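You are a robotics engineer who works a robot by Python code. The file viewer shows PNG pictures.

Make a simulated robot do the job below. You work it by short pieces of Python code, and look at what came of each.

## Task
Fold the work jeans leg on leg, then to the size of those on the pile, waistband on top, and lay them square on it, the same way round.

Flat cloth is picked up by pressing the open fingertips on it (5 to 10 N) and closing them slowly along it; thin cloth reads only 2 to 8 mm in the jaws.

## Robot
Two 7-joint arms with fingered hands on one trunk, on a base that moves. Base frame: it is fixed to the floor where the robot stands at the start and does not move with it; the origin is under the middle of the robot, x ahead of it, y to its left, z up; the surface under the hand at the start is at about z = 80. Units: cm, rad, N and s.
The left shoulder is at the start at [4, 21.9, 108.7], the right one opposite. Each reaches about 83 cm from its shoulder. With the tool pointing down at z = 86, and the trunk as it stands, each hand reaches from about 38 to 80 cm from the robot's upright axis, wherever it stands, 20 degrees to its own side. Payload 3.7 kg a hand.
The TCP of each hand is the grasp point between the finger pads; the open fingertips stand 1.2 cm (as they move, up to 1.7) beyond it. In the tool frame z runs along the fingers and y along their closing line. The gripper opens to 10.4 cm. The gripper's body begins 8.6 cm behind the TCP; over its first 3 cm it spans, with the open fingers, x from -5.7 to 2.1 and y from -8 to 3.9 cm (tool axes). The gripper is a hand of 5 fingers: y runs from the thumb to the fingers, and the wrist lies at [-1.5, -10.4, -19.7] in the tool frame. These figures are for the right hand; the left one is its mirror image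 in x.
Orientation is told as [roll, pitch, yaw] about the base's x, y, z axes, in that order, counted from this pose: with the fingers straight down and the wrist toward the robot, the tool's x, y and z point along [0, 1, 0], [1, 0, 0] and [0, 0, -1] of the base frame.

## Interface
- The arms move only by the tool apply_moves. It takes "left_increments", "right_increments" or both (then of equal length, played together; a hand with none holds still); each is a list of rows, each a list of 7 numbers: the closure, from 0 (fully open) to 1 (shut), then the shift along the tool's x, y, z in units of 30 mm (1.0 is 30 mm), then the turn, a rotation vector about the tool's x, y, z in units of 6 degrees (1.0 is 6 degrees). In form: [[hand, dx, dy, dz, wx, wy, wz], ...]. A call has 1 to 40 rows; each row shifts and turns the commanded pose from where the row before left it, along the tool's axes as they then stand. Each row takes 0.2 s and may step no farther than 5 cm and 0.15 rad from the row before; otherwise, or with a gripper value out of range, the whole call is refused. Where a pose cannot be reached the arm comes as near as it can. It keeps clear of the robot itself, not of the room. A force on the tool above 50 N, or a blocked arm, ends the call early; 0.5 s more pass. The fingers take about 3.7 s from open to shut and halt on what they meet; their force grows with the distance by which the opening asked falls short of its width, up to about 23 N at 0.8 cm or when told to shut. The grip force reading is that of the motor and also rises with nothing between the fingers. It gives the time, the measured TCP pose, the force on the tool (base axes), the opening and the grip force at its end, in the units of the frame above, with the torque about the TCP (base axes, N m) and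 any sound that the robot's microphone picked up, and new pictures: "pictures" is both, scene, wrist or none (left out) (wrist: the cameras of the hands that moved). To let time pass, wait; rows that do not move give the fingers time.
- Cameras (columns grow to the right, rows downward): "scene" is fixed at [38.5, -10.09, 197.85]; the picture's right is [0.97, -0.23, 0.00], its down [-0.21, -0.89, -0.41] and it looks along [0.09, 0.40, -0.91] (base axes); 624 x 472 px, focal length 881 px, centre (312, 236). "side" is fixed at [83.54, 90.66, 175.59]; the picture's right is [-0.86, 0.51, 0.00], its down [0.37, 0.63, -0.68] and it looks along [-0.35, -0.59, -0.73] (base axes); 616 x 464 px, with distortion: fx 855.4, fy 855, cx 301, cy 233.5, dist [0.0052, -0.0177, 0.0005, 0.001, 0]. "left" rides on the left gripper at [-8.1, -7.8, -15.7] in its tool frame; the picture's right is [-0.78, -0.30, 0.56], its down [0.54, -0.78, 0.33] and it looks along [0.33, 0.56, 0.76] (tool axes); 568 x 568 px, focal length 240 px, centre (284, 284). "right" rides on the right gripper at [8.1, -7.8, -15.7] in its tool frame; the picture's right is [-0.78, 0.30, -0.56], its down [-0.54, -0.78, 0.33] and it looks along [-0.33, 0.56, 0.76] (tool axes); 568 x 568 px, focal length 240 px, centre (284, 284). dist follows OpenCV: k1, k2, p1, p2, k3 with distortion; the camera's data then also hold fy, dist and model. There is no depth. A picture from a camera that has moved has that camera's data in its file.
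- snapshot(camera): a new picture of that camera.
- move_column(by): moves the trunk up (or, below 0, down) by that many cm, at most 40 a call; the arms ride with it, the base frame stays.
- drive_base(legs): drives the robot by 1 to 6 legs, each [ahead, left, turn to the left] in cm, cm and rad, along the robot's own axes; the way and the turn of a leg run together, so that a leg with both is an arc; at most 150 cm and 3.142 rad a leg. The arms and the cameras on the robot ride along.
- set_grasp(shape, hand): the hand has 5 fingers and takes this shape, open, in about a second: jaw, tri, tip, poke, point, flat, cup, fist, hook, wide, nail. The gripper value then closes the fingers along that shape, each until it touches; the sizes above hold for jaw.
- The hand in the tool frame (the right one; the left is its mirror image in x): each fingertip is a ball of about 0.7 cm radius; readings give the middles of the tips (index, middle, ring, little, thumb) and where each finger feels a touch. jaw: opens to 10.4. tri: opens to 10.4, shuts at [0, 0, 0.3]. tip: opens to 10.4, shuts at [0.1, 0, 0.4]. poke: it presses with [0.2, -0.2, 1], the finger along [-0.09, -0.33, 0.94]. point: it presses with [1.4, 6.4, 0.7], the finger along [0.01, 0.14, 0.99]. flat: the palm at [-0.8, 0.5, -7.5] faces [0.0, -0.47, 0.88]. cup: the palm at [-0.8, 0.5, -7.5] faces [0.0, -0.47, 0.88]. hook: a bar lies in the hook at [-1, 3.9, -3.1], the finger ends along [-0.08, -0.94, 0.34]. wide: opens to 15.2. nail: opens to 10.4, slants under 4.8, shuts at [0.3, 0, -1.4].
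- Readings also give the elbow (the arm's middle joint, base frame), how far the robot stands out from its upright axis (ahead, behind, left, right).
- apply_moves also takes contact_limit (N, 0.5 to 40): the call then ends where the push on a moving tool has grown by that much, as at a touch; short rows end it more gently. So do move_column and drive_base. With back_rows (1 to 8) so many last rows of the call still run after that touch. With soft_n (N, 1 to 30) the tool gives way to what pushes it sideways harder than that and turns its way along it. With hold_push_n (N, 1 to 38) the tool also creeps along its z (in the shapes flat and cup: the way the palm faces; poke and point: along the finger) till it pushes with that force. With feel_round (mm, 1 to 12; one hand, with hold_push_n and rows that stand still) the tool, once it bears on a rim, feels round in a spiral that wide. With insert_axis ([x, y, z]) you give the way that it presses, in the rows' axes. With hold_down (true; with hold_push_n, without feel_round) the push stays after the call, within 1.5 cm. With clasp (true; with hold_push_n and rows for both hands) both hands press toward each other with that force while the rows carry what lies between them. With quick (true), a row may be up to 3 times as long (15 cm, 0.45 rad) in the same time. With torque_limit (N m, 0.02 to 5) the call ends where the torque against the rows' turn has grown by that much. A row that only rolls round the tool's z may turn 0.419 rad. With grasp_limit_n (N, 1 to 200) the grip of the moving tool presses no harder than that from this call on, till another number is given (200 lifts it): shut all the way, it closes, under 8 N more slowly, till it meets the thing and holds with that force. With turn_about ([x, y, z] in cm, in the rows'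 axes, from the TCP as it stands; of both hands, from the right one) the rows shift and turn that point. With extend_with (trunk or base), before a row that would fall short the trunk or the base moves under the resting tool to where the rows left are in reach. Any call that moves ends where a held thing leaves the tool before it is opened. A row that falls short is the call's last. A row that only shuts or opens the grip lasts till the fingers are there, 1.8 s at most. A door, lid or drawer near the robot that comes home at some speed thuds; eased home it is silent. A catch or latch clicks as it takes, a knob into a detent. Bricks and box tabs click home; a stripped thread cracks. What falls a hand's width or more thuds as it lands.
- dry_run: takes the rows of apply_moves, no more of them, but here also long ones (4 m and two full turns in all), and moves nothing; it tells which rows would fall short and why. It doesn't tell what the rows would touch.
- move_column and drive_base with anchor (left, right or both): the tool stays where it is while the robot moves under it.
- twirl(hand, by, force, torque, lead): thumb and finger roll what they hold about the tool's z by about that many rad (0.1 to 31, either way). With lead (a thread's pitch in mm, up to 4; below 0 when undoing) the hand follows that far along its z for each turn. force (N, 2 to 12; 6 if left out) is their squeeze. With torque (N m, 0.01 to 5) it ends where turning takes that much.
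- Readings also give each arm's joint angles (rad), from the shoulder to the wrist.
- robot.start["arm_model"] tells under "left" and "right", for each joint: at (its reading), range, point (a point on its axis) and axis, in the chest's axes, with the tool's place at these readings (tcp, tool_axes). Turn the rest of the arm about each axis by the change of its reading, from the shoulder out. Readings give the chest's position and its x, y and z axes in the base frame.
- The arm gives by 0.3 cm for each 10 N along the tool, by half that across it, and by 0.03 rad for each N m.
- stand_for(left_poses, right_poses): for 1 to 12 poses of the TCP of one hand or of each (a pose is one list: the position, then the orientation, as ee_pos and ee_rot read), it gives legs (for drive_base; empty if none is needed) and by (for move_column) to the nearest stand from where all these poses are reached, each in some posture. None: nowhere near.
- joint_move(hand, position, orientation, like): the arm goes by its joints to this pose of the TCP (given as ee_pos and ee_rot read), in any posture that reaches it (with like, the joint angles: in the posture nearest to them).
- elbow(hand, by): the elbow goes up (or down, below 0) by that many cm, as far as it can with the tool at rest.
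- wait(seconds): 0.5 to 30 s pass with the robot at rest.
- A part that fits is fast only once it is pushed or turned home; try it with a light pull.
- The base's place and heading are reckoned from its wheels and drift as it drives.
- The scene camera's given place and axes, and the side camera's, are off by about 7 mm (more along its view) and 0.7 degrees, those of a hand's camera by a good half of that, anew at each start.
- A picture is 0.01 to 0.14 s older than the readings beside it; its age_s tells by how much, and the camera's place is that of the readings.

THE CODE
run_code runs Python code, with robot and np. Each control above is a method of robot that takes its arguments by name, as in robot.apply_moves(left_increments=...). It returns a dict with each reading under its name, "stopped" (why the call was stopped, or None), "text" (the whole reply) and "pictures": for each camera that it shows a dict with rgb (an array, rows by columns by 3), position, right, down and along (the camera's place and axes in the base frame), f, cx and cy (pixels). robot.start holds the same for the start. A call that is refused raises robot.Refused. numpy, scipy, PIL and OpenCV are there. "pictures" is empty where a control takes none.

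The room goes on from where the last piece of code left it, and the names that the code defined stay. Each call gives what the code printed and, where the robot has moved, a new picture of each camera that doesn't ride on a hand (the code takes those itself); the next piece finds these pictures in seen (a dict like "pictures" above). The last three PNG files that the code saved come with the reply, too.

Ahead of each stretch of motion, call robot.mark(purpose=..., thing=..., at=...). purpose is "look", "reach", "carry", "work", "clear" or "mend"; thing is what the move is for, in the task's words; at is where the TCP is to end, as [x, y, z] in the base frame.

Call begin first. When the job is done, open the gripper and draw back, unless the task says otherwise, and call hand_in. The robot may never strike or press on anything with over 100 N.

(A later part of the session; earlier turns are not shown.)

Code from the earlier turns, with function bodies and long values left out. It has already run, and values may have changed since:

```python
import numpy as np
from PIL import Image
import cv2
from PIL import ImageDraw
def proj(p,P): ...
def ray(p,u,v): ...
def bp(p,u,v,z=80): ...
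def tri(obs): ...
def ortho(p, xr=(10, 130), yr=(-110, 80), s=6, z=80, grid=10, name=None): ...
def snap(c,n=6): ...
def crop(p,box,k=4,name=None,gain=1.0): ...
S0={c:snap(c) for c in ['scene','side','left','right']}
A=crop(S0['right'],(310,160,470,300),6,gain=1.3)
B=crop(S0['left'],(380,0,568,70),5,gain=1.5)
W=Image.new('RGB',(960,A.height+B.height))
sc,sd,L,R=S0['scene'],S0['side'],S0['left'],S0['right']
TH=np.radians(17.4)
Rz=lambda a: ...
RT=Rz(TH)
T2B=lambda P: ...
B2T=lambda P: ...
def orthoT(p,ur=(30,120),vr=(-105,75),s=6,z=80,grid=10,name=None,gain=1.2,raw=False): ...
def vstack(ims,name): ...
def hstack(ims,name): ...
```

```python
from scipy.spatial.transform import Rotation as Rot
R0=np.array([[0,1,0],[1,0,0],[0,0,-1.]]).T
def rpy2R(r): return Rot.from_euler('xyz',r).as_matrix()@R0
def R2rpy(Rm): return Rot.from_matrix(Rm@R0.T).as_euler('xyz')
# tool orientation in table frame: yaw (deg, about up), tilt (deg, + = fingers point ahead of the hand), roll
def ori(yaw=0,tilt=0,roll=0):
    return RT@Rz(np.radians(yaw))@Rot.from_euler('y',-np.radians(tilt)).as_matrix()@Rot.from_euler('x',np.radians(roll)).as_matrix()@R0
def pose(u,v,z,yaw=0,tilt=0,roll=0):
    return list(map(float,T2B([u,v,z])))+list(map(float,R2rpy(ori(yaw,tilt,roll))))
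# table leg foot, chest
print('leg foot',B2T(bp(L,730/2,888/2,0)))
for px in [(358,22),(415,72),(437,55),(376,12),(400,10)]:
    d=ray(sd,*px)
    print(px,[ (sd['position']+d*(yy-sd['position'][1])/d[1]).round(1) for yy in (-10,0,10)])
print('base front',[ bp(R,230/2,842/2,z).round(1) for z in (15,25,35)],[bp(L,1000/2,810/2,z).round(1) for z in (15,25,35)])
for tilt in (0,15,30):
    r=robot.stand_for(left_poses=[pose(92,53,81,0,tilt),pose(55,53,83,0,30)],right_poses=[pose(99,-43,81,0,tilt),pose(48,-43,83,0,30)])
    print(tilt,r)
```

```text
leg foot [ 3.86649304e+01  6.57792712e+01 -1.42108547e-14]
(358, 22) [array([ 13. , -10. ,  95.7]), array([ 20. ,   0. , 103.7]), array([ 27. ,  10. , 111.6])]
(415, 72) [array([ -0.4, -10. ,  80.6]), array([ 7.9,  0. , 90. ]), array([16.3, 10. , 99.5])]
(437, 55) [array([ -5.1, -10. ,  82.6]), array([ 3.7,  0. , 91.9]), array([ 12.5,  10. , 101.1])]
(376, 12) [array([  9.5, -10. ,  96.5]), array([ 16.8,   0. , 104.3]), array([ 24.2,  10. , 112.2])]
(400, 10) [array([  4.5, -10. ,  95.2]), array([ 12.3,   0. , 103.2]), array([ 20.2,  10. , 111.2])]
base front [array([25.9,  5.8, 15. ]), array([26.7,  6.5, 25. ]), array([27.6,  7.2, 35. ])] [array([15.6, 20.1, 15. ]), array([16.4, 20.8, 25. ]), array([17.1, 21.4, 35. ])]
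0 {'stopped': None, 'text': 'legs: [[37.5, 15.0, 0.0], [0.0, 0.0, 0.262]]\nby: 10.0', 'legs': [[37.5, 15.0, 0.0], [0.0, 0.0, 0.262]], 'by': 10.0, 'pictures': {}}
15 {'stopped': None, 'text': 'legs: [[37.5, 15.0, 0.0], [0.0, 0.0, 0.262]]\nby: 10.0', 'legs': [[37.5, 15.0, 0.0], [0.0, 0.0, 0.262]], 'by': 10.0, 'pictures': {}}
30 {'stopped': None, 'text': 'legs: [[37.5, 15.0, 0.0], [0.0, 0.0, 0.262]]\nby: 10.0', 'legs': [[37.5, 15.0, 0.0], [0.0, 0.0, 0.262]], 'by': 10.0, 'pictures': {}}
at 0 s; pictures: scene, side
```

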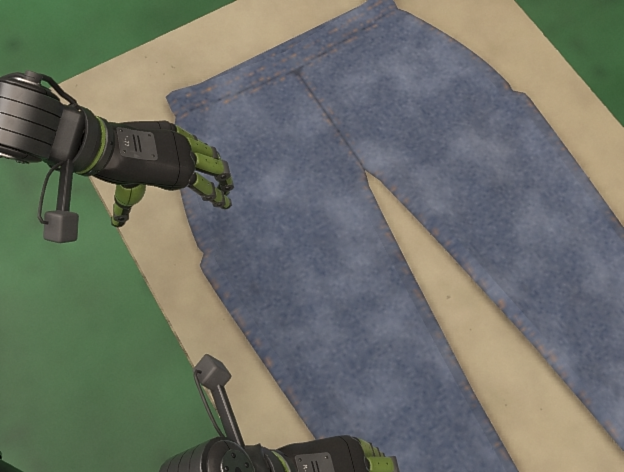

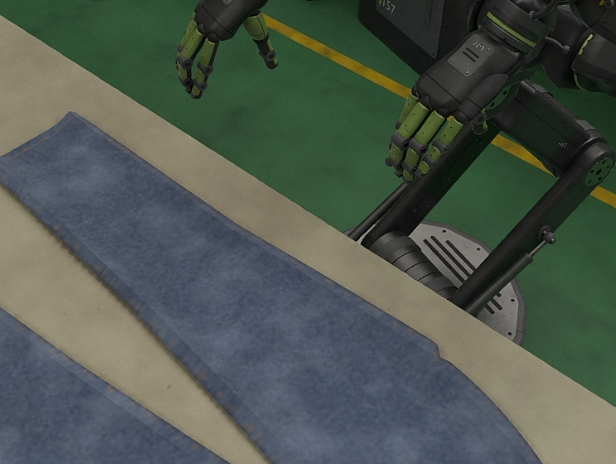

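```python
def aty(p,u,v,yy):
    d=ray(p,u,v); return (p['position']+d*(yy-p['position'][1])/d[1]).round(1)
for nm,px in [('kneeL',(1197/2,340/2)),('chestjoint',(990/2,200/2)),('lowL',(925/2,610/2)),('lowR',(745/2,490/2)),('pivot',(830/2,530/2))]:
    print(nm,[aty(sd,*px,yy) for yy in (-10,0,6,10,14)])
AM=robot.start['arm_model']
def fk(hand,q):
    m=AM[hand];Rm=np.eye(3);t=np.zeros(3);pts=[];axs=[]
    for i in range(7):
        p=np.array(m['point'][i]);a=np.array(m['axis'][i]);a=a/np.linalg.norm(a)
        pts.append(Rm@p+t);axs.append(Rm@a)
        Ri=Rot.from_rotvec(a*(q[i]-m['at'][i])).as_matrix()
        t=t+Rm@(p-Ri@p);Rm=Rm@Ri
    TA=np.array(m['tool_axes']).T
    U_,_,V_=np.linalg.svd(TA);TA=U_@V_
    return Rm@np.array(m['tcp'])+t,Rm@TA,np.array(pts),np.array(axs)
def ik(hand,P,Rm,q0,it=200,marg=0.06):
    rg=np.array(AM[hand]['range']);q=np.array(q0,float)
    for k in range(it):
        p,Rc,pts,ax=fk(hand,q)
        e=np.r_[P-p,30*Rot.from_matrix(Rm@Rc.T).as_rotvec()]
        if np.linalg.norm(e)<0.02:break
        J=np.r_[np.cross(ax,p-pts).T,30*ax.T]
        free=np.ones(7,bool)
        for _ in range(3):
            Jf=J*free
            dq=Jf.T@np.linalg.solve(Jf@Jf.T+4*np.eye(6),e)
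            bad=((q<=rg[:,0]+marg+1e-6)&(dq<0))|((q>=rg[:,1]-marg-1e-6)&(dq>0))
            if not bad.any():break
            free&=~bad
        dq*=min(1,0.2/max(1e-9,abs(dq).max()))
        q=np.clip(q+dq,rg[:,0]+marg,rg[:,1]-marg)
    return q,np.linalg.norm(e)
QL=np.array(AM['left']['at']);QR=np.array(AM['right']['at'])
def reach(hand,stand,cz,u,v,z,yaw=0,tilt=0,roll=0,q0=None):
    # stand=(u,v,heading deg) in table frame
    Rs=RT@Rz(np.radians(stand[2]));c=T2B([stand[0],stand[1],cz])
    P=Rs.T@(T2B([u,v,z])-c);Rm=Rs.T@ori(yaw,tilt,roll)
    q,e=ik(hand,P,Rm,(QL if hand=='left' else QR) if q0 is None else q0)
    el=B2T(Rs@fk(hand,q)[2][3]+c)
    return q,e,el
for su in (15,20,25,30):
  for tilt in (0,15,30):
    out=[]
    for yaw in (0,-20):
        q,e,el=reach('right',(su,2,0),108.6,99,-43,81,yaw,tilt);out.append((round(e,1),round(q[3],2)))
        q,e,el=reach('left',(su,2,0),108.6,92,53,81,-yaw,tilt);out.append((round(e,1),round(q[3],2)))
    print(su,tilt,out)
```

```text
kneeL [array([-64.9, -10. ,  25.7]), array([-50.2,   0. ,  40.6]), array([-41.3,   6. ,  49.5]), array([-35.4,  10. ,  55.5]), array([-29.5,  14. ,  61.4])]
chestjoint [array([-22.5, -10. ,  65.3]), array([-12. ,   0. ,  76.2]), array([-5.6,  6. , 82.8]), array([-1.4, 10. , 87.2]), array([ 2.8, 14. , 91.6])]
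lowL [array([-26.3, -10. ,  -5.4]), array([-15.4,   0. ,  12.6]), array([-8.9,  6. , 23.4]), array([-4.5, 10. , 30.6]), array([-0.1, 14. , 37.8])]
lowR [array([  5.8, -10. ,  36.6]), array([13.5,  0. , 50.4]), array([18.1,  6. , 58.7]), array([21.2, 10. , 64.2]), array([24.3, 14. , 69.7])]
pivot [array([ -7.4, -10. ,  22.1]), array([ 1.6,  0. , 37.4]), array([ 7. ,  6. , 46.5]), array([10.7, 10. , 52.6]), array([14.3, 14. , 58.7])]
15 0 [(np.float64(12.4), np.float64(0.43)), (np.float64(14.1), np.float64(1.03)), (np.float64(10.9), np.float64(0.29)), (np.float64(13.6), np.float64(1.05))]
15 15 [(np.float64(9.3), np.float64(0.44)), (np.float64(12.8), np.float64(1.11)), (np.float64(7.5), np.float64(0.09)), (np.float64(11.8), np.float64(1.13))]
15 30 [(np.float64(6.5), np.float64(0.1)), (np.float64(12.2), np.float64(1.17)), (np.float64(5.0), np.float64(0.13)), (np.float64(11.5), np.float64(1.22))]
20 0 [(np.float64(9.0), np.float64(0.54)), (np.float64(10.3), np.float64(1.05)), (np.float64(6.3), np.float64(0.15)), (np.float64(9.5), np.float64(1.07))]
20 15 [(np.float64(5.9), np.float64(0.58)), (np.float64(8.6), np.float64(1.12)), (np.float64(2.9), np.float64(0.09)), (np.float64(7.8), np.float64(1.17))]
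20 30 [(np.float64(2.0), np.float64(0.09)), (np.float64(0.0), np.float64(0.5)), (np.float64(0.4), np.float64(0.13)), (np.float64(7.9), np.float64(1.28))]
25 0 [(np.float64(5.9), np.float64(0.68)), (np.float64(6.6), np.float64(1.08)), (np.float64(2.4), np.float64(0.09)), (np.float64(5.6), np.float64(1.1))]
25 15 [(np.float64(3.0), np.float64(0.75)), (np.float64(5.0), np.float64(1.16)), (np.float64(0.0), np.float64(0.59)), (np.float64(4.0), np.float64(1.22))]
25 30 [(np.float64(0.0), np.float64(0.68)), (np.float64(0.0), np.float64(0.95)), (np.float64(0.4), np.float64(0.85)), (np.float64(0.0), np.float64(1.15))]
30 0 [(np.float64(3.2), np.float64(0.86)), (np.float64(3.1), np.float64(1.11)), (np.float64(0.0), np.float64(0.65)), (np.float64(1.8), np.float64(1.13))]
30 15 [(np.float64(0.7), np.float64(0.95)), (np.float64(0.0), np.float64(1.11)), (np.float64(0.0), np.float64(1.04)), (np.float64(0.0), np.float64(1.27))]
30 30 [(np.float64(0.0), np.float64(1.07)), (np.float64(0.0), np.float64(1.22)), (np.float64(1.9), np.float64(1.16)), (np.float64(0.0), np.float64(1.4))]
at 0 s; pictures: none, as the robot has not moved
```

```python
def sf(lp=None,rp=None):
    kw={}
    if lp:kw['left_poses']=lp
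    if rp:kw['right_poses']=rp
    r=robot.stand_for(**kw)
    if r.get('legs') is None: return r['text']
    x=y=h=0
    for a,l,t in r['legs']:
        x+=a*np.cos(h)-l*np.sin(h);y+=a*np.sin(h)+l*np.cos(h);h+=t
    return (B2T([x,y,0])[:2].round(1),round(np.degrees(h-TH),1),r['by'],r['legs'])
for u in (80,90,100,110,120,130):
    print(u,sf([pose(u,22,81,0,0)],[pose(u,-22,81,0,0)]))
for tilt,yaw in ((0,0),(15,20),(25,20),(30,30)):
    print(tilt,yaw,sf([pose(92,53,81,yaw,tilt)],[pose(99,-43,81,-yaw,tilt)]))
```

```text
80 (array([26. ,  7.6]), np.float64(-17.4), 0.0, [[22.5, 15.0, 0.0]])
90 (array([30.9, -1.8]), np.float64(-2.4), 0.0, [[30.0, 7.5, 0.0], [0.0, 0.0, 0.262]])
100 (array([40.3,  3.1]), np.float64(-2.4), 10.0, [[37.5, 15.0, 0.0], [0.0, 0.0, 0.262]])
110 legs: None
by: None
120 legs: None
by: None
130 (array([139.2,  42.8]), np.float64(12.6), 0.0, [[120.0, 82.5, 0.0], [0.0, 0.0, 0.524]])
0 0 (array([40.3,  3.1]), np.float64(-2.4), 10.0, [[37.5, 15.0, 0.0], [0.0, 0.0, 0.262]])
15 20 (array([40.3,  3.1]), np.float64(-2.4), 10.0, [[37.5, 15.0, 0.0], [0.0, 0.0, 0.262]])
25 20 (array([33.1,  5.3]), np.float64(12.6), 0.0, [[30.0, 15.0, 0.0], [0.0, 0.0, 0.524]])
30 30 (array([33.1,  5.3]), np.float64(12.6), 0.0, [[30.0, 15.0, 0.0], [0.0, 0.0, 0.524]])
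at 0 s; pictures: scene, side
```

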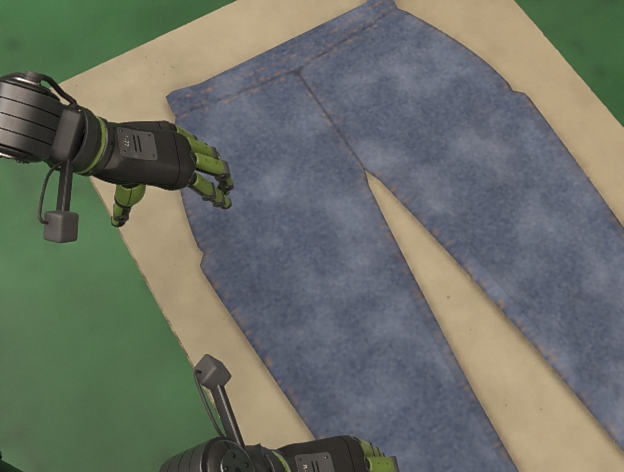

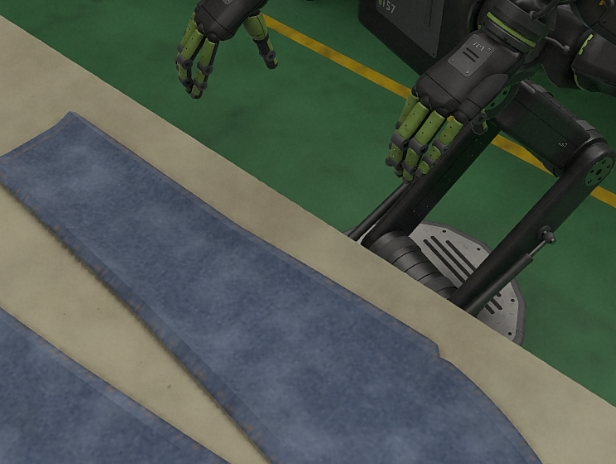

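```python
rng=np.random.default_rng(0)
def reach_any(hand,stand,cz,*a,n=12,**k):
    rg=np.array(AM[hand]['range']);sol=[]
    for i in range(n):
        q0=None if i==0 else rg[:,0]+rng.random(7)*(rg[:,1]-rg[:,0])
        q,e,el=reach(hand,stand,cz,*a,q0=q0,**k)
        sol.append((e,q,el))
    return sol
for st,cz in (((32,2,0),108.6),((37,2,0),116.6)):
  for yaw in (0,15,30):
    for hand,uv,sg in (('right',(98.5,-42),-1),('left',(92,52),1)):
        sol=reach_any(hand,st,cz,*uv,81,sg*yaw,0,n=8)
        print(st,yaw,hand,'first',round(sol[0][0],1),sol[0][1].round(2),sol[0][2].round(0),' nOK',sum(s[0]<0.1 for s in sol))
        for s in sol[1:]:
            if s[0]<0.1: print('        ',s[1].round(2),s[2].round(0));break
```

```text
(32, 2, 0) 0 right first 1.7 [ 1.54  0.85 -1.83  0.95 -1.57  0.67 -2.94] [ 58. -43. 107.]  nOK 3
         [ 1.73  0.16  2.39  0.81 -1.69 -0.72 -1.13] [ 67. -27. 112.]
(32, 2, 0) 0 left first 1.4 [-1.09  2.33  0.22  1.14  2.8  -0.32 -0.51] [ 57.  46. 117.]  nOK 2
         [ 1.86  0.94 -2.49  1.03  2.28 -0.47 -0.24] [ 55.  49. 113.]
(32, 2, 0) 15 right first 0.0 [ 1.47  0.81 -1.67  0.91 -1.83  0.8  -2.63] [ 59. -42. 106.]  nOK 6
         [1.74 0.07 2.34 0.91 1.42 0.59 2.29] [ 67. -24. 113.]
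(32, 2, 0) 15 left first 0.3 [-1.09  2.48  0.04  1.15  2.8  -0.21 -0.11] [ 59.  43. 119.]  nOK 0
(32, 2, 0) 30 right first 0.0 [ 1.49  0.77 -1.71  0.93 -2.01  0.91 -2.24] [ 60. -41. 106.]  nOK 3
         [ 1.8   0.07  2.51  0.93 -2.25 -0.41 -0.26] [ 67. -24. 114.]
(32, 2, 0) 30 left first 0.2 [-1.09  2.51  0.09  1.19  1.95 -0.29  0.94] [ 60.  42. 119.]  nOK 3
         [1.88 0.15 2.45 1.18 1.41 0.4  2.24] [ 66.  30. 117.]
(37, 2, 0) 0 right first 0.0 [ 1.4   0.92 -1.86  1.04 -1.57  0.51 -2.94] [ 61. -44. 112.]  nOK 5
         [ 1.18 -0.05  1.44  1.04  2.55  1.14  2.  ] [ 70. -20. 105.]
(37, 2, 0) 0 left first 0.0 [ 0.5   0.84 -0.19  1.19  0.95 -1.04 -0.19] [53. 47. 99.]  nOK 5
         [ 1.64  1.09 -2.3   1.18  1.93 -0.33 -0.05] [ 57.  51. 117.]
(37, 2, 0) 15 right first 0.0 [ 1.38  0.92 -1.81  1.12 -1.98  0.63 -2.37] [ 61. -44. 112.]  nOK 3
         [ 0.66  0.39  0.12  1.12  0.25 -1.19 -0.02] [ 61. -32.  95.]
(37, 2, 0) 15 left first 0.0 [ 0.48  0.86 -0.25  1.28  0.74 -1.04  0.23] [52. 47. 99.]  nOK 4
         [ 0.45  0.71 -0.02  1.28  0.6  -1.14  0.09] [53. 44. 96.]
(37, 2, 0) 30 right first 0.0 [ 1.39  0.88 -1.82  1.14 -2.16  0.79 -1.97] [ 62. -43. 112.]  nOK 6
         [ 0.67  0.46 -0.08  1.14  0.16 -1.22  0.42] [ 60. -34.  95.]
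(37, 2, 0) 30 left first 0.0 [ 0.51  0.86 -0.34  1.33  0.55 -1.12  0.62] [53. 47. 99.]  nOK 5
         [ 0.68  1.03 -0.74  1.33 -2.43  1.   -2.33] [ 53.  50. 104.]
at 0 s; pictures: none, as the robot has not moved
```

```python
from scipy.interpolate import CubicSpline, PchipInterpolator
from scipy.spatial.transform import Slerp
ST=robot.start
CL={'left':0.0,'right':0.0}
def upd(r):
    global ST
    ST=r; return r
def cur(h):
    return np.array(ST[h+'_ee_pos'],float),rpy2R(ST[h+'_ee_rot'])
def ytr(Rm):
    a=Rot.from_matrix(RT.T@Rm@R0.T).as_euler('ZYX',degrees=True); return np.array([a[0],-a[1],a[2]])
def curT(h):
    p,Rm=cur(h); return np.r_[B2T(p),ytr(Rm)]
def show(r=None,j=False):
    r=r or ST
    print('stopped',r['stopped'],'t',r['clock'],'base',r['robot x, y, heading'],'chest',r['chest position'])
    for h in ('left','right'):
        print(h,'T',np.r_[B2T(r[h+'_ee_pos']),ytr(rpy2R(r[h+'_ee_rot']))].round(1),'F',B2T(r[h+'_ft_force']).round(1),'w',r[h+'_grip_width'],'gf',r[h+'_gripper_force'],'elb',B2T(r[h+'_elbow']).round(0), r[h+'_joint angles'] if j else '')
    keys=('clock','left_','right_','trunk travel','robot x','stands out','chest ')
    for l in r['text'].split('\n'):
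        if not l.startswith(keys) or 'touch' in l: print('  >',l)
def rows_from(p0,Rm0,seq):
    rows=[];p=p0.copy();Rm=Rm0.copy()
    for P,Rn,c in seq:
        d=Rm.T@(P-p)/3.0; w=Rot.from_matrix(Rm.T@Rn).as_rotvec()/np.radians(6)
        rows.append([float(np.clip(c,0,1))]+list(map(float,d))+list(map(float,w))); p,Rm=P,Rn
    return rows
def sample(h,wps,n,ease=True,start=None,knots=None):
    # wps: list of (u,v,z,yaw,tilt,roll,closure) in table frame
    s0=np.r_[curT(h),CL[h]] if start is None else np.array(start,float)
    W=np.array([s0]+[list(w) for w in wps],float)
    if knots is None:
        d=np.maximum(np.linalg.norm(np.diff(W[:,:3],axis=0),axis=1),0.45*np.linalg.norm(np.diff(W[:,3:6],axis=0),axis=1))+1e-3
        k=np.r_[0,np.cumsum(d)]/d.sum()
    else: k=np.array(knots,float)
    t=np.arange(1,n+1)/n
    if ease:
        a=min(0.25,3.0/n); vm=1/(1-a)
        t=np.where(t<a,vm*t*t/(2*a),np.where(t>1-a,1-vm*(1-t)**2/(2*a),vm*(t-a/2)))
    return PchipInterpolator(k,W)(t)
def toseq(A): return [(T2B(a[:3]),ori(*a[3:6]),a[6]) for a in A]
def plan(n,left=None,right=None,**k):
    kw={}
    for h,w in (('left',left),('right',right)):
        if w is None: continue
        A=w if isinstance(w,np.ndarray) else sample(h,w,n,**k)
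        rows=rows_from(*cur(h),toseq(A)); kw[h+'_increments']=rows
        a=np.array(rows); ms,mr=np.linalg.norm(a[:,1:4],axis=1).max()*3,np.linalg.norm(a[:,4:],axis=1).max()*np.radians(6)
        if ms>4.95 or mr>0.149: print('TOO BIG',h,ms,mr)
    return kw
def dry(kw):
    r=robot.dry_run(**kw); print('DRY:',r['text']); return r
def go(kw,j=False,**o):
    r=upd(robot.apply_moves(**kw,**o))
    for h in ('left','right'):
        if h+'_increments' in kw: CL[h]=kw[h+'_increments'][-1][0]
    show(r,j); return r
def simpath(hand,stand,cz,A,q0):
    out=[];q=np.array(q0,float)
    for a in A:
        q,e,el=reach(hand,stand,cz,*a[:6],q0=q);out.append((e,q.copy(),el))
    return out
for st in ((37,2,0),(25,2,0),(12,2,0)):
  for tilt in (0,20,40):
    for hand,uv,sg in (('right',(48,-41),-1),('left',(55,52),1)):
        sol=reach_any(hand,st,118.6,*uv,84,0,tilt,n=8)
        ok=[s for s in sol if s[0]<0.1]
        print(st,tilt,hand,len(ok),[(s[1].round(1).tolist(),s[2].round(0).tolist()) for s in ok[:2]])
```

```text
(37, 2, 0) 0 right 6 [([1.2, 2.5, -2.2, 2.4, -2.3, 0.1, -2.9], [18.0, -41.0, 126.0]), ([1.4, 0.6, 2.3, 2.4, 2.1, 1.9, 0.0], [65.0, -40.0, 113.0])]
(37, 2, 0) 0 left 6 [([-0.5, 0.2, 1.2, 2.1, 1.1, -1.6, -0.7], [27.0, 33.0, 92.0]), ([-0.1, 0.1, 1.4, 2.1, -2.3, 1.9, 2.2], [39.0, 30.0, 88.0])]
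(37, 2, 0) 20 right 4 [([1.6, 1.1, 2.4, 2.2, -1.3, -1.9, 2.8], [54.0, -49.0, 117.0]), ([-1.1, -0.1, 1.1, 2.2, -1.4, 0.9, 1.9], [13.0, -20.0, 103.0])]
(37, 2, 0) 20 left 5 [([-0.3, 0.0, 1.4, 2.0, 1.3, -1.6, -1.1], [31.0, 27.0, 89.0]), ([1.6, 2.5, -2.3, 2.0, 2.7, -0.3, -1.7], [16.0, 44.0, 116.0])]
(37, 2, 0) 40 right 7 [([1.7, 1.6, 2.5, 2.0, -1.7, -1.8, 2.7], [41.0, -52.0, 117.0]), ([-0.6, -0.3, 1.4, 2.0, 1.9, -1.4, -1.5], [23.0, -14.0, 93.0])]
(37, 2, 0) 40 left 3 [([-0.2, -0.0, 1.6, 1.8, 1.5, -1.6, -1.3], [35.0, 25.0, 87.0]), ([0.0, -0.0, 1.8, 1.8, 1.4, -1.8, -1.4], [41.0, 25.0, 87.0])]
(25, 2, 0) 0 right 5 [([1.3, 2.1, -2.1, 2.3, -2.5, 0.4, -2.4], [14.0, -48.0, 121.0]), ([1.8, 0.4, 2.3, 2.3, 2.2, 1.5, 0.3], [58.0, -33.0, 123.0])]
(25, 2, 0) 0 left 5 [([-0.3, 0.5, 0.8, 2.0, 0.9, -1.5, -0.4], [21.0, 40.0, 92.0]), ([0.6, 1.9, -1.4, 2.0, -2.4, 0.1, -2.2], [25.0, 54.0, 126.0])]
(25, 2, 0) 20 right 5 [([1.7, 2.4, -2.4, 2.3, -2.8, 0.1, -2.5], [6.0, -42.0, 114.0]), ([1.7, 2.4, -2.4, 2.3, -2.4, 0.1, -2.9], [6.0, -41.0, 113.0])]
(25, 2, 0) 20 left 7 [([-0.3, 0.2, 1.0, 2.0, 1.1, -1.3, -0.8], [21.0, 32.0, 89.0]), ([0.5, 0.0, 1.6, 2.0, 0.5, -1.9, -1.4], [44.0, 26.0, 91.0])]
(25, 2, 0) 40 right 5 [([0.2, -0.2, 1.8, 2.1, -1.9, 1.8, 1.8], [33.0, -14.0, 88.0]), ([0.1, 1.7, -1.7, 2.1, 1.6, 1.4, -0.4], [28.0, -52.0, 120.0])]
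(25, 2, 0) 40 left 5 [([-0.2, 0.0, 1.2, 1.8, 1.5, -1.2, -1.2], [23.0, 27.0, 88.0]), ([-1.0, 0.6, 0.6, 1.8, 2.8, -0.3, -1.9], [9.0, 43.0, 103.0])]
(12, 2, 0) 0 right 7 [([1.4, 1.7, -2.0, 2.1, -2.4, 0.5, -2.3], [14.0, -52.0, 118.0]), ([1.5, 1.7, -2.1, 2.1, 0.8, -0.6, 0.8], [14.0, -52.0, 118.0])]
(12, 2, 0) 0 left 7 [([-0.0, 0.7, 0.4, 1.7, 0.9, -1.3, -0.2], [17.0, 46.0, 96.0]), ([2.0, 0.4, 2.5, 1.7, -1.2, -0.8, -2.4], [43.0, 37.0, 128.0])]
(12, 2, 0) 20 right 6 [([1.0, 1.7, -1.9, 2.1, 2.5, 0.5, -1.0], [13.0, -52.0, 120.0]), ([2.7, 1.3, 2.5, 2.1, -0.9, -0.7, 2.6], [21.0, -51.0, 125.0])]
(12, 2, 0) 20 left 6 [([-0.1, 0.5, 0.7, 1.7, 1.0, -1.0, -0.6], [14.0, 39.0, 91.0]), ([-0.4, 0.9, 0.4, 1.7, -2.0, 0.6, 2.9], [10.0, 48.0, 100.0])]
(12, 2, 0) 40 right 2 [([0.0, -0.2, 1.2, 2.0, 1.2, -1.3, -1.2], [17.0, -15.0, 87.0]), ([-0.5, 0.2, 0.7, 2.0, 1.4, -0.6, -1.0], [2.0, -27.0, 91.0])]
(12, 2, 0) 40 left 6 [([-0.2, 0.3, 0.8, 1.7, 1.4, -0.8, -1.1], [13.0, 34.0, 89.0]), ([-0.6, 0.9, 0.3, 1.7, 2.7, -0.1, -1.7], [7.0, 48.0, 101.0])]
at 0 s; pictures: none, as the robot has not moved
```

```python
def handcam(h,P,Rm):
    # camera model for a tool pose, from the start data
    p0=S0[h];P0=np.array(robot.start[h+'_ee_pos']);Rs=rpy2R(robot.start[h+'_ee_rot'])
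    M=Rm@Rs.T
    return dict(position=P+M@(p0['position']-P0),right=M@p0['right'],down=M@p0['down'],along=M@p0['along'],f=p0['f'],cx=284.,cy=284.)
polyR=np.array([(290,265),(315,245),(352,232),(375,233),(425,265),(500,315),(568,315),(568,568),(510,568),(455,500),(425,440),(390,400),(372,355),(335,372),(262,408),(248,400),(297,345),(320,305),(345,292),(320,288)])
maskR=np.zeros((568,568),np.uint8);cv2.fillPoly(maskR,[polyR],1);maskR=cv2.dilate(maskR,np.ones((7,7),np.uint8))
MASK={'right':maskR,'left':maskR[:,::-1].copy()}
def visfrac(h,a,pts):
    c=handcam(h,T2B(a[:3]),ori(*a[3:6]));uv=proj(c,T2B(pts))
    ok=np.isfinite(uv).all(1)&(uv>2).all(1)&(uv<565).all(1)
    q=np.nan_to_num(uv).clip(0,567).astype(int)
    return (ok&(MASK[h][q[:,1],q[:,0]]==0)).mean()
G=np.array([(u,v,z) for u in np.arange(48,99,5) for v in np.arange(-78,-48,4) for z in (80,85)],float)
for rel in ((58,-44),(54,-48),(50,-50),(56,-52)):
    uv=B2T([*rel,0])[:2]
    print(rel,uv.round(0),[(yaw,z,round(visfrac('right',[*uv,z,yaw-17.4,0,0],G),2)) for yaw in (0,-15,-30) for z in (104,112)])
QN=[0.55,0.7,-0.1,1.3,0.7,-1.15,0.1]
for yaw in (-15,-30):
    uv=B2T([56,-50,0])[:2]
    print(reach('right',(0,0,-17.4),118.6,*uv,108,yaw-17.4,0,q0=QN))
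```

```text
(58, -44) [ 42. -59.] [(0, 104, np.float64(0.97)), (0, 112, np.float64(0.99)), (-15, 104, np.float64(0.99)), (-15, 112, np.float64(1.0)), (-30, 104, np.float64(1.0)), (-30, 112, np.float64(1.0))]
(54, -48) [ 37. -62.] [(0, 104, np.float64(0.99)), (0, 112, np.float64(1.0)), (-15, 104, np.float64(1.0)), (-15, 112, np.float64(1.0)), (-30, 104, np.float64(0.97)), (-30, 112, np.float64(1.0))]
(50, -50) [ 33. -63.] [(0, 104, np.float64(0.99)), (0, 112, np.float64(1.0)), (-15, 104, np.float64(1.0)), (-15, 112, np.float64(1.0)), (-30, 104, np.float64(0.93)), (-30, 112, np.float64(0.98))]
(56, -52) [ 38. -66.] [(0, 104, np.float64(1.0)), (0, 112, np.float64(1.0)), (-15, 104, np.float64(1.0)), (-15, 112, np.float64(1.0)), (-30, 104, np.float64(0.88)), (-30, 112, np.float64(0.93))]
(array([ 1.01904047,  0.84915375, -0.18185744,  1.34511851,  0.69840704,
       -1.66705598,  0.14159933]), np.float64(0.0008864825287361723), array([  8.3175403 , -50.48283105, 109.13479943]))
(array([ 1.02303105,  0.80723326, -0.20188497,  1.38933933,  0.51567375,
       -1.73884978,  0.38326569]), np.float64(0.0020273435753927357), array([  9.44366783, -49.85246466, 108.68732741]))
at 0 s; pictures: none, as the robot has not moved
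```

```python
robot.mark(purpose='reach',thing='far leg of the work jeans',at=[58,-44,106])
upd(robot.move_column(by=10)); show()
r=upd(robot.joint_move(hand='right',position=[58,-44,106],orientation=[0,0,0],like=[0.9,0.8,-0.1,1.3,0.8,-1.5,-0.1])); show(j=True)
uv=B2T([52,50,0])[:2]
robot.mark(purpose='reach',thing='waistband of the work jeans',at=[52,50,106])
kw=plan(12,left=[(*uv,106,-17.4,0,0,0.3)])
dry(kw); go(kw,j=True)
P1={c:snap(c) for c in ['left','right']}
crop(P1['right'],(0,0,568,568),2,'a.png',1.3)
vstack([orthoT(P1['right'],s=7,vr=(-115,75),z=80),orthoT(P1['left'],s=7,vr=(-115,75),z=80)],'b.png')
orthoT(P1['right'],s=14,ur=(35,110),vr=(-95,-35),z=85,name='c.png',gain=1.5,grid=5)
```

```text
stopped None t 1.8 base [-0.13, 0.03, 0.003] chest [0.18, 0.26, 118.59]
left T [ 4.120e+01  2.430e+01  1.215e+02 -1.780e+01 -2.000e-01  1.000e-01] F [ 0.1 -0.   0. ] w 10.36 gf 0.1 elb [ 18.  50. 126.] 
right T [ 41.7  -7.8 114.9 -17.3  -0.7  -0. ] F [-0.3 -0.  -0.2] w 10.37 gf 0.1 elb [ 24. -35. 131.] 
stopped None t 7.3 base [-0.13, 0.03, 0.003] chest [0.14, -0.01, 118.66]
left T [ 41.1  24.1 121.7 -17.8  -0.2   0.2] F [ 0.1 -0.1  0.3] w 10.36 gf 0.0 elb [ 18.  50. 126.] [0.45, 1.766, 0.365, 2.159, 1.826, -1.6, 0.639]
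right T [ 4.22e+01 -5.94e+01  1.06e+02 -1.75e+01 -1.00e-01 -2.00e-01] F [-0.4  0.3 -0.1] w 10.37 gf 0.0 elb [  8. -50. 109.] [1.03, 0.862, -0.342, 1.363, 0.906, -1.562, 0.056]
DRY: every row is in reach
left fingertips at the last pose, as now bent (base frame): [[57.7, 49.4, 105.8], [57.8, 51.1, 105.7], [57.9, 52.8, 106.1], [57.6, 54.3, 108.0], [46.0, 50.0, 105.9]]
stopped None t 10.9 base [-0.13, 0.03, 0.003] chest [0.23, 0.06, 118.64]
left T [ 64.5  32.2 106.1 -17.6   0.2   0. ] F [0.1 0.1 0. ] w 7.24 gf 0.1 elb [ 27.  45. 129.] [-0.522, 1.958, 0.393, 1.466, 1.883, -0.801, 0.063]
right T [ 4.22e+01 -5.93e+01  1.06e+02 -1.75e+01 -1.00e-01 -2.00e-01] F [-0.7  0.4 -0.2] w 10.37 gf 0.0 elb [  8. -50. 109.] [1.03, 0.864, -0.342, 1.367, 0.906, -1.564, 0.059]
  > left joints allow a turn about the tool's z of: [1.222, -2.443]
at 11 s; pictures: scene, side, a.png, b.png, c.png
```

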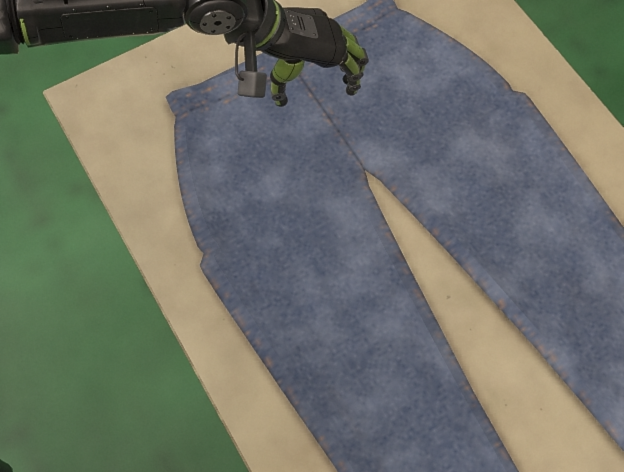

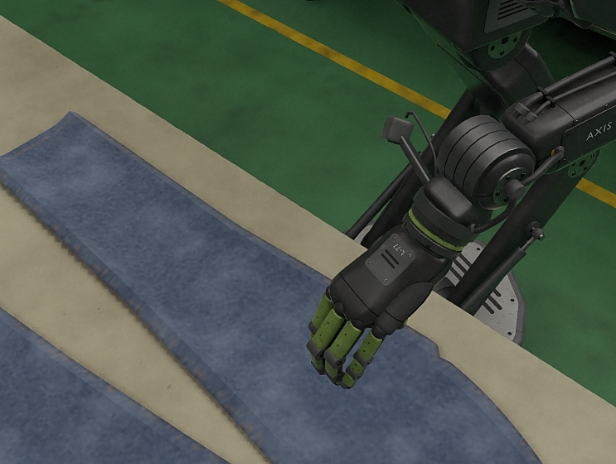

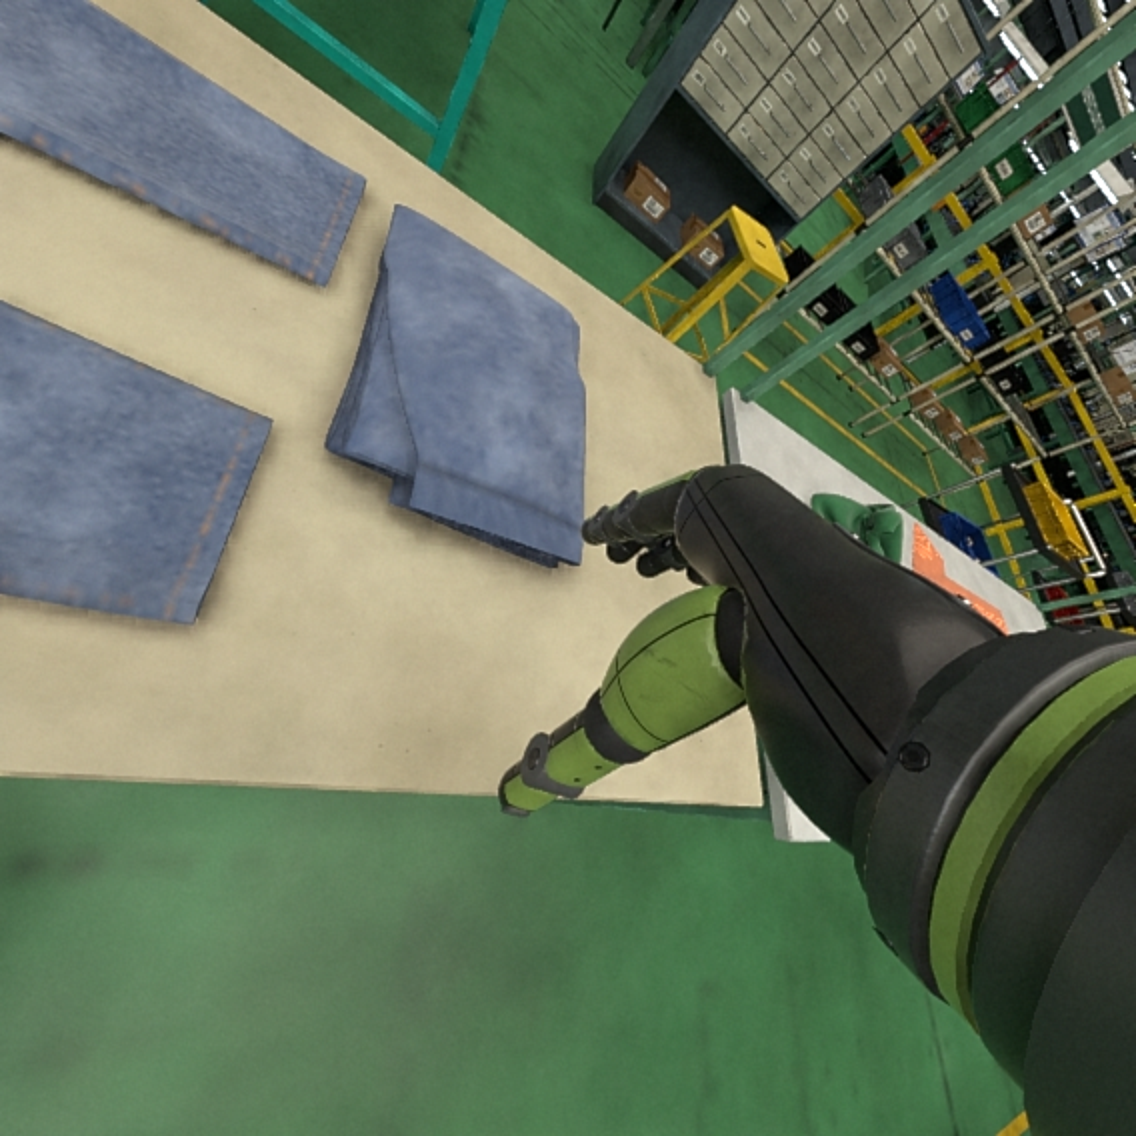

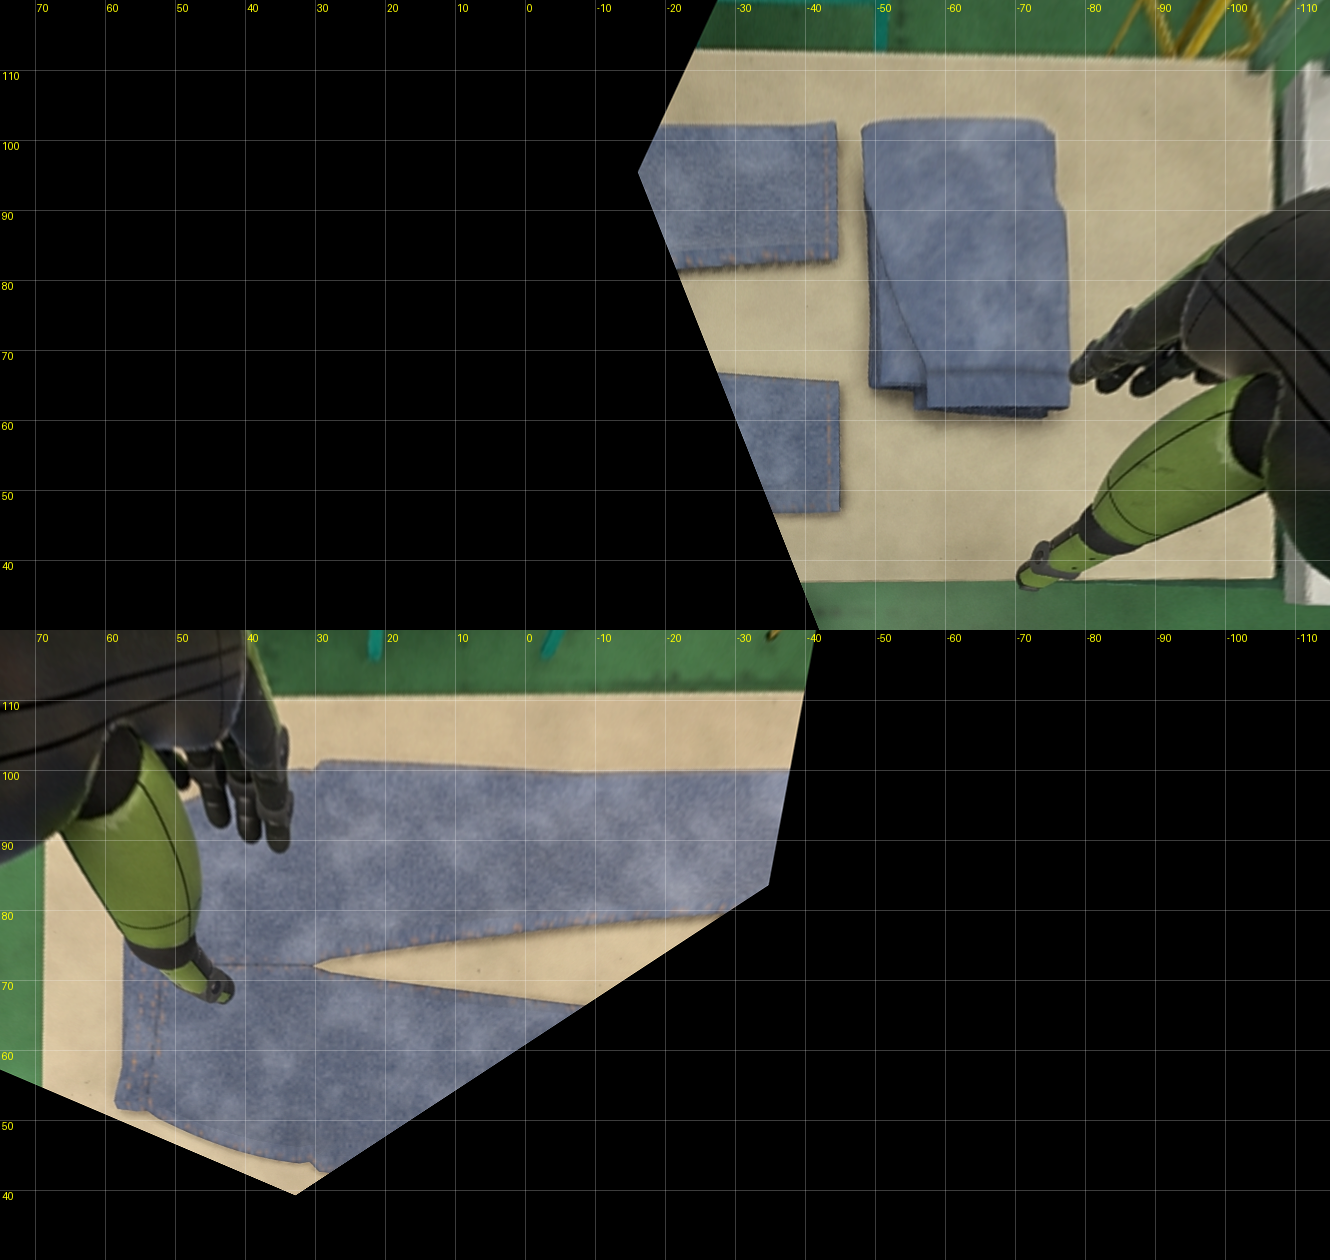

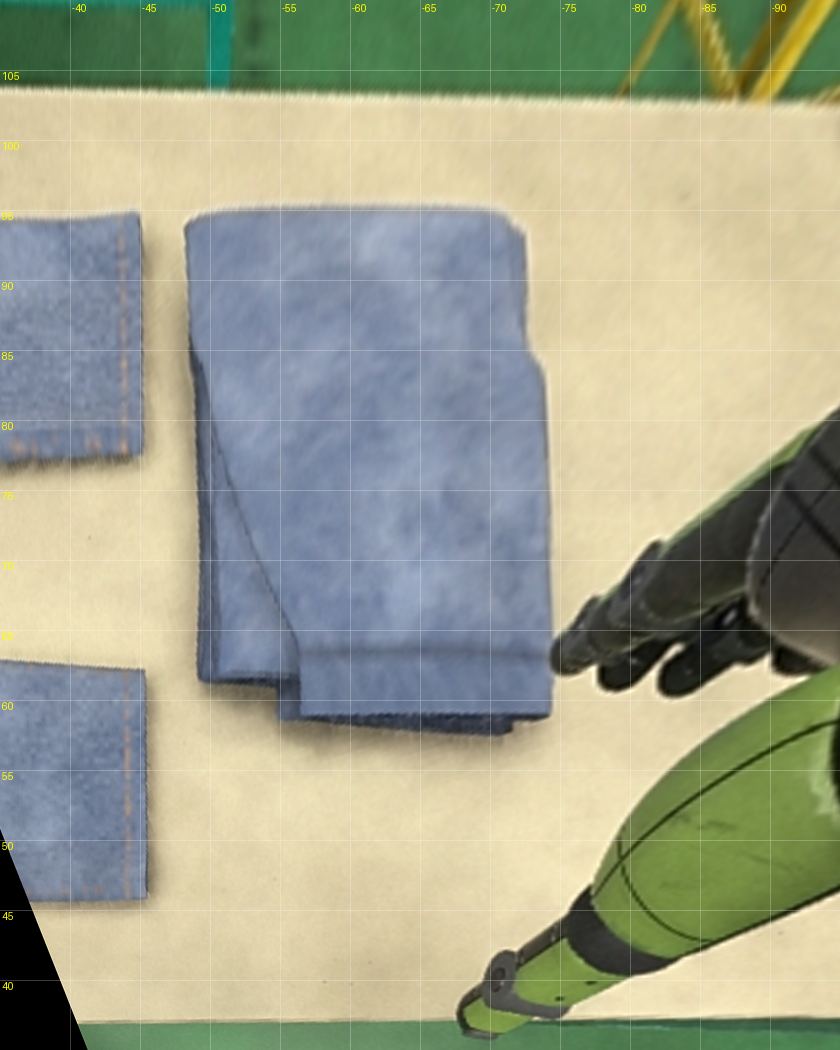

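```python
R1=snap('right',12);L1=P1['left']
crop(R1,(150,90,310,300),6,'a.png',1.7)
for nm,a,b in [('farleft top',(310+299/6,160+266/6),(398/2,206/2)),('farright top',(310+570/6,160+428/6),(576/2,322/2)),('far hem outer',(310+218/6,160+202/6),(365/2,180/2)),('far hem inner',(310+226/6,160+448/6),(325/2,287/2))]:
    X,e=tri([(R,*a),(R1,*b)]);print(nm,B2T(X).round(1),e)
for z in (82,83,84,85):
    print(z,[B2T(bp(R1,a/2,b/2,z))[:2].round(1).tolist() for a,b in [(398,206),(576,322),(582,563),(411,507),(345,447)]])
print('bottom',[B2T(bp(R1,a/2,b/2,80.3))[:2].round(1).tolist() for a,b in [(327,447),(391,503),(555,567)]])
```

```text
farleft top [ 94.7 -48.4  83.8] [array([ 1. , -1.5]), array([-0.9,  2.5])]
farright top [ 94.7 -72.3  84.1] [array([ 0.3, -0.4]), array([-0.3,  0.6])]
far hem outer [ 98.4 -44.5  81.9] [array([ 0.9, -1.4]), array([-0.7,  2.3])]
far hem inner [ 82.2 -44.7  80.7] [array([-0., -0.]), array([-0.,  0.])]
82 [[98.4, -48.4], [98.2, -73.7], [61.0, -76.6], [60.6, -57.3], [64.2, -50.6]]
83 [[96.9, -48.4], [96.7, -73.1], [60.4, -75.9], [60.0, -57.0], [63.5, -50.6]]
84 [[95.3, -48.4], [95.2, -72.5], [59.8, -75.2], [59.4, -56.8], [62.9, -50.6]]
85 [[93.8, -48.5], [93.6, -71.9], [59.2, -74.5], [58.9, -56.6], [62.2, -50.5]]
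bottom [[64.7, -49.3], [61.3, -55.8], [60.3, -74.1]]
at 11 s; pictures: a.png
```

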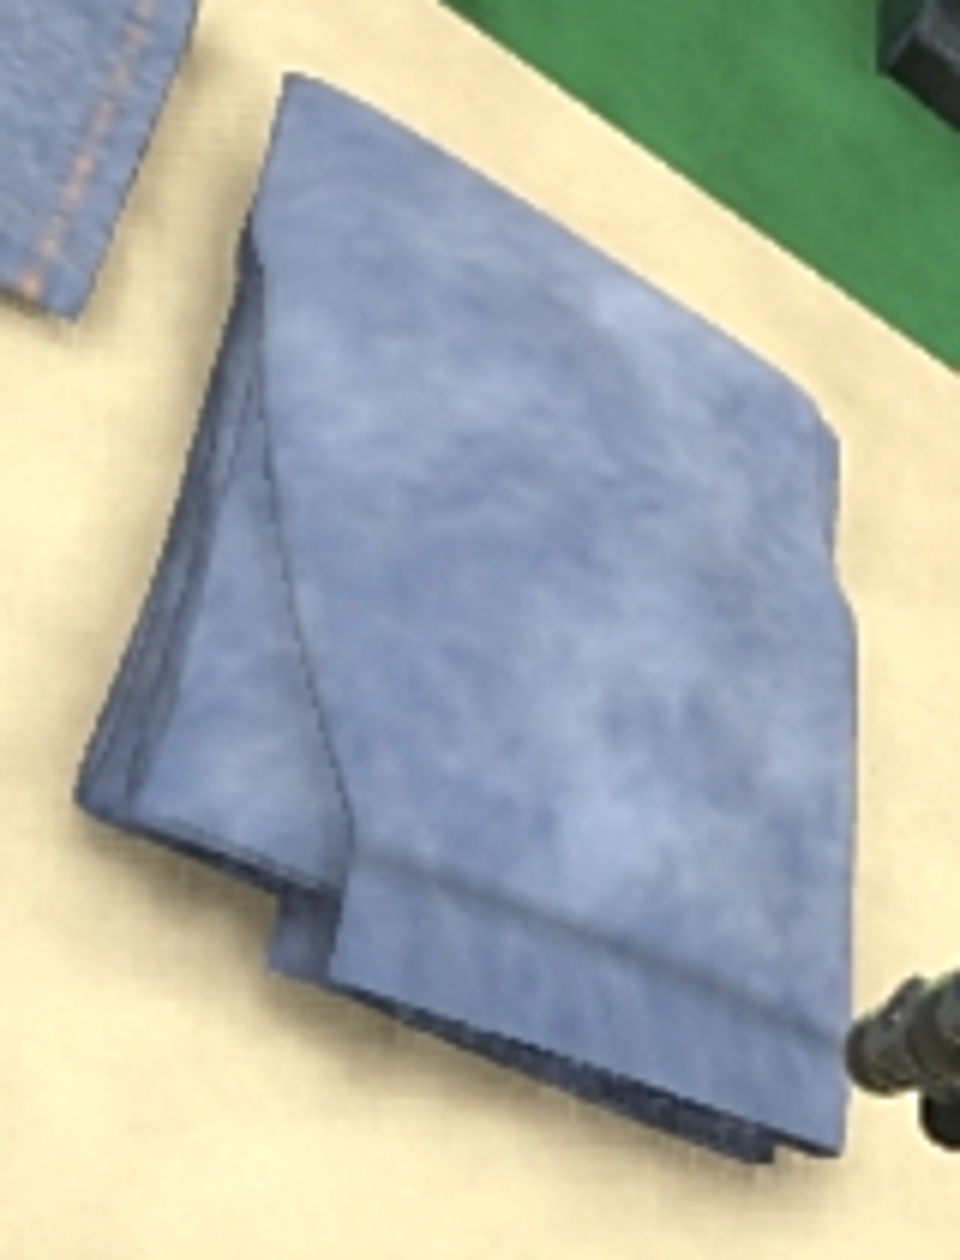

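```python
def leg_to(u,v,hd):
    x,y,h=ST['robot x, y, heading']; tgt=T2B([u,v,0])[:2]; th=np.radians(hd)+TH-h
    d=Rz(-h)[:2,:2]@(tgt-[x,y])
    if abs(th)>1e-4:
        V=np.array([[np.sin(th),-(1-np.cos(th))],[1-np.cos(th),np.sin(th)]])/th; d=np.linalg.solve(V,d)
    return [float(d[0]),float(d[1]),float(th)]
def baseT():
    x,y,h=ST['robot x, y, heading']; return np.r_[B2T([x,y,0])[:2],np.degrees(h-TH)]
lg=leg_to(36,3,0);print(lg)
robot.mark(purpose='reach',thing='far leg of the work jeans',at=list(T2B([94,-41,106])))
r=upd(robot.drive_base(legs=[lg]));show(j=True);print(baseT())
P2={c:snap(c) for c in ['left','right']}
hstack([crop(P2['left'],(0,0,568,568),1.3,gain=1.3),crop(P2['right'],(0,0,568,568),1.3,gain=1.3)],'a.png')
hstack([orthoT(P2['left'],s=12,ur=(60,115),vr=(15,70),z=80.5,grid=5),orthoT(P2['right'],s=12,ur=(60,115),vr=(-60,-5),z=80.5,grid=5)],'b.png')
```

```text
[35.401681144466025, 8.340042267734477, 0.3006872898470133]
stopped None t 14.1 base [33.67, 13.67, 0.288] chest [34.03, 13.61, 118.64]
left T [ 88.8  52.2 106.1  -0.8   0.2  -0. ] F [ 0.3 -0.1 -0.4] w 7.24 gf 0.1 elb [ 49.  54. 129.] [-0.522, 1.958, 0.393, 1.466, 1.883, -0.803, 0.063]
right T [ 9.38e+01 -4.19e+01  1.06e+02 -8.00e-01 -1.00e-01 -2.00e-01] F [-0.1 -0.2 -0.3] w 10.37 gf 0.0 elb [ 59. -43. 109.] [1.03, 0.864, -0.342, 1.368, 0.906, -1.564, 0.059]
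[36.21715949  2.97576182 -0.8988155 ]
at 14 s; pictures: scene, side, a.png, b.png
```

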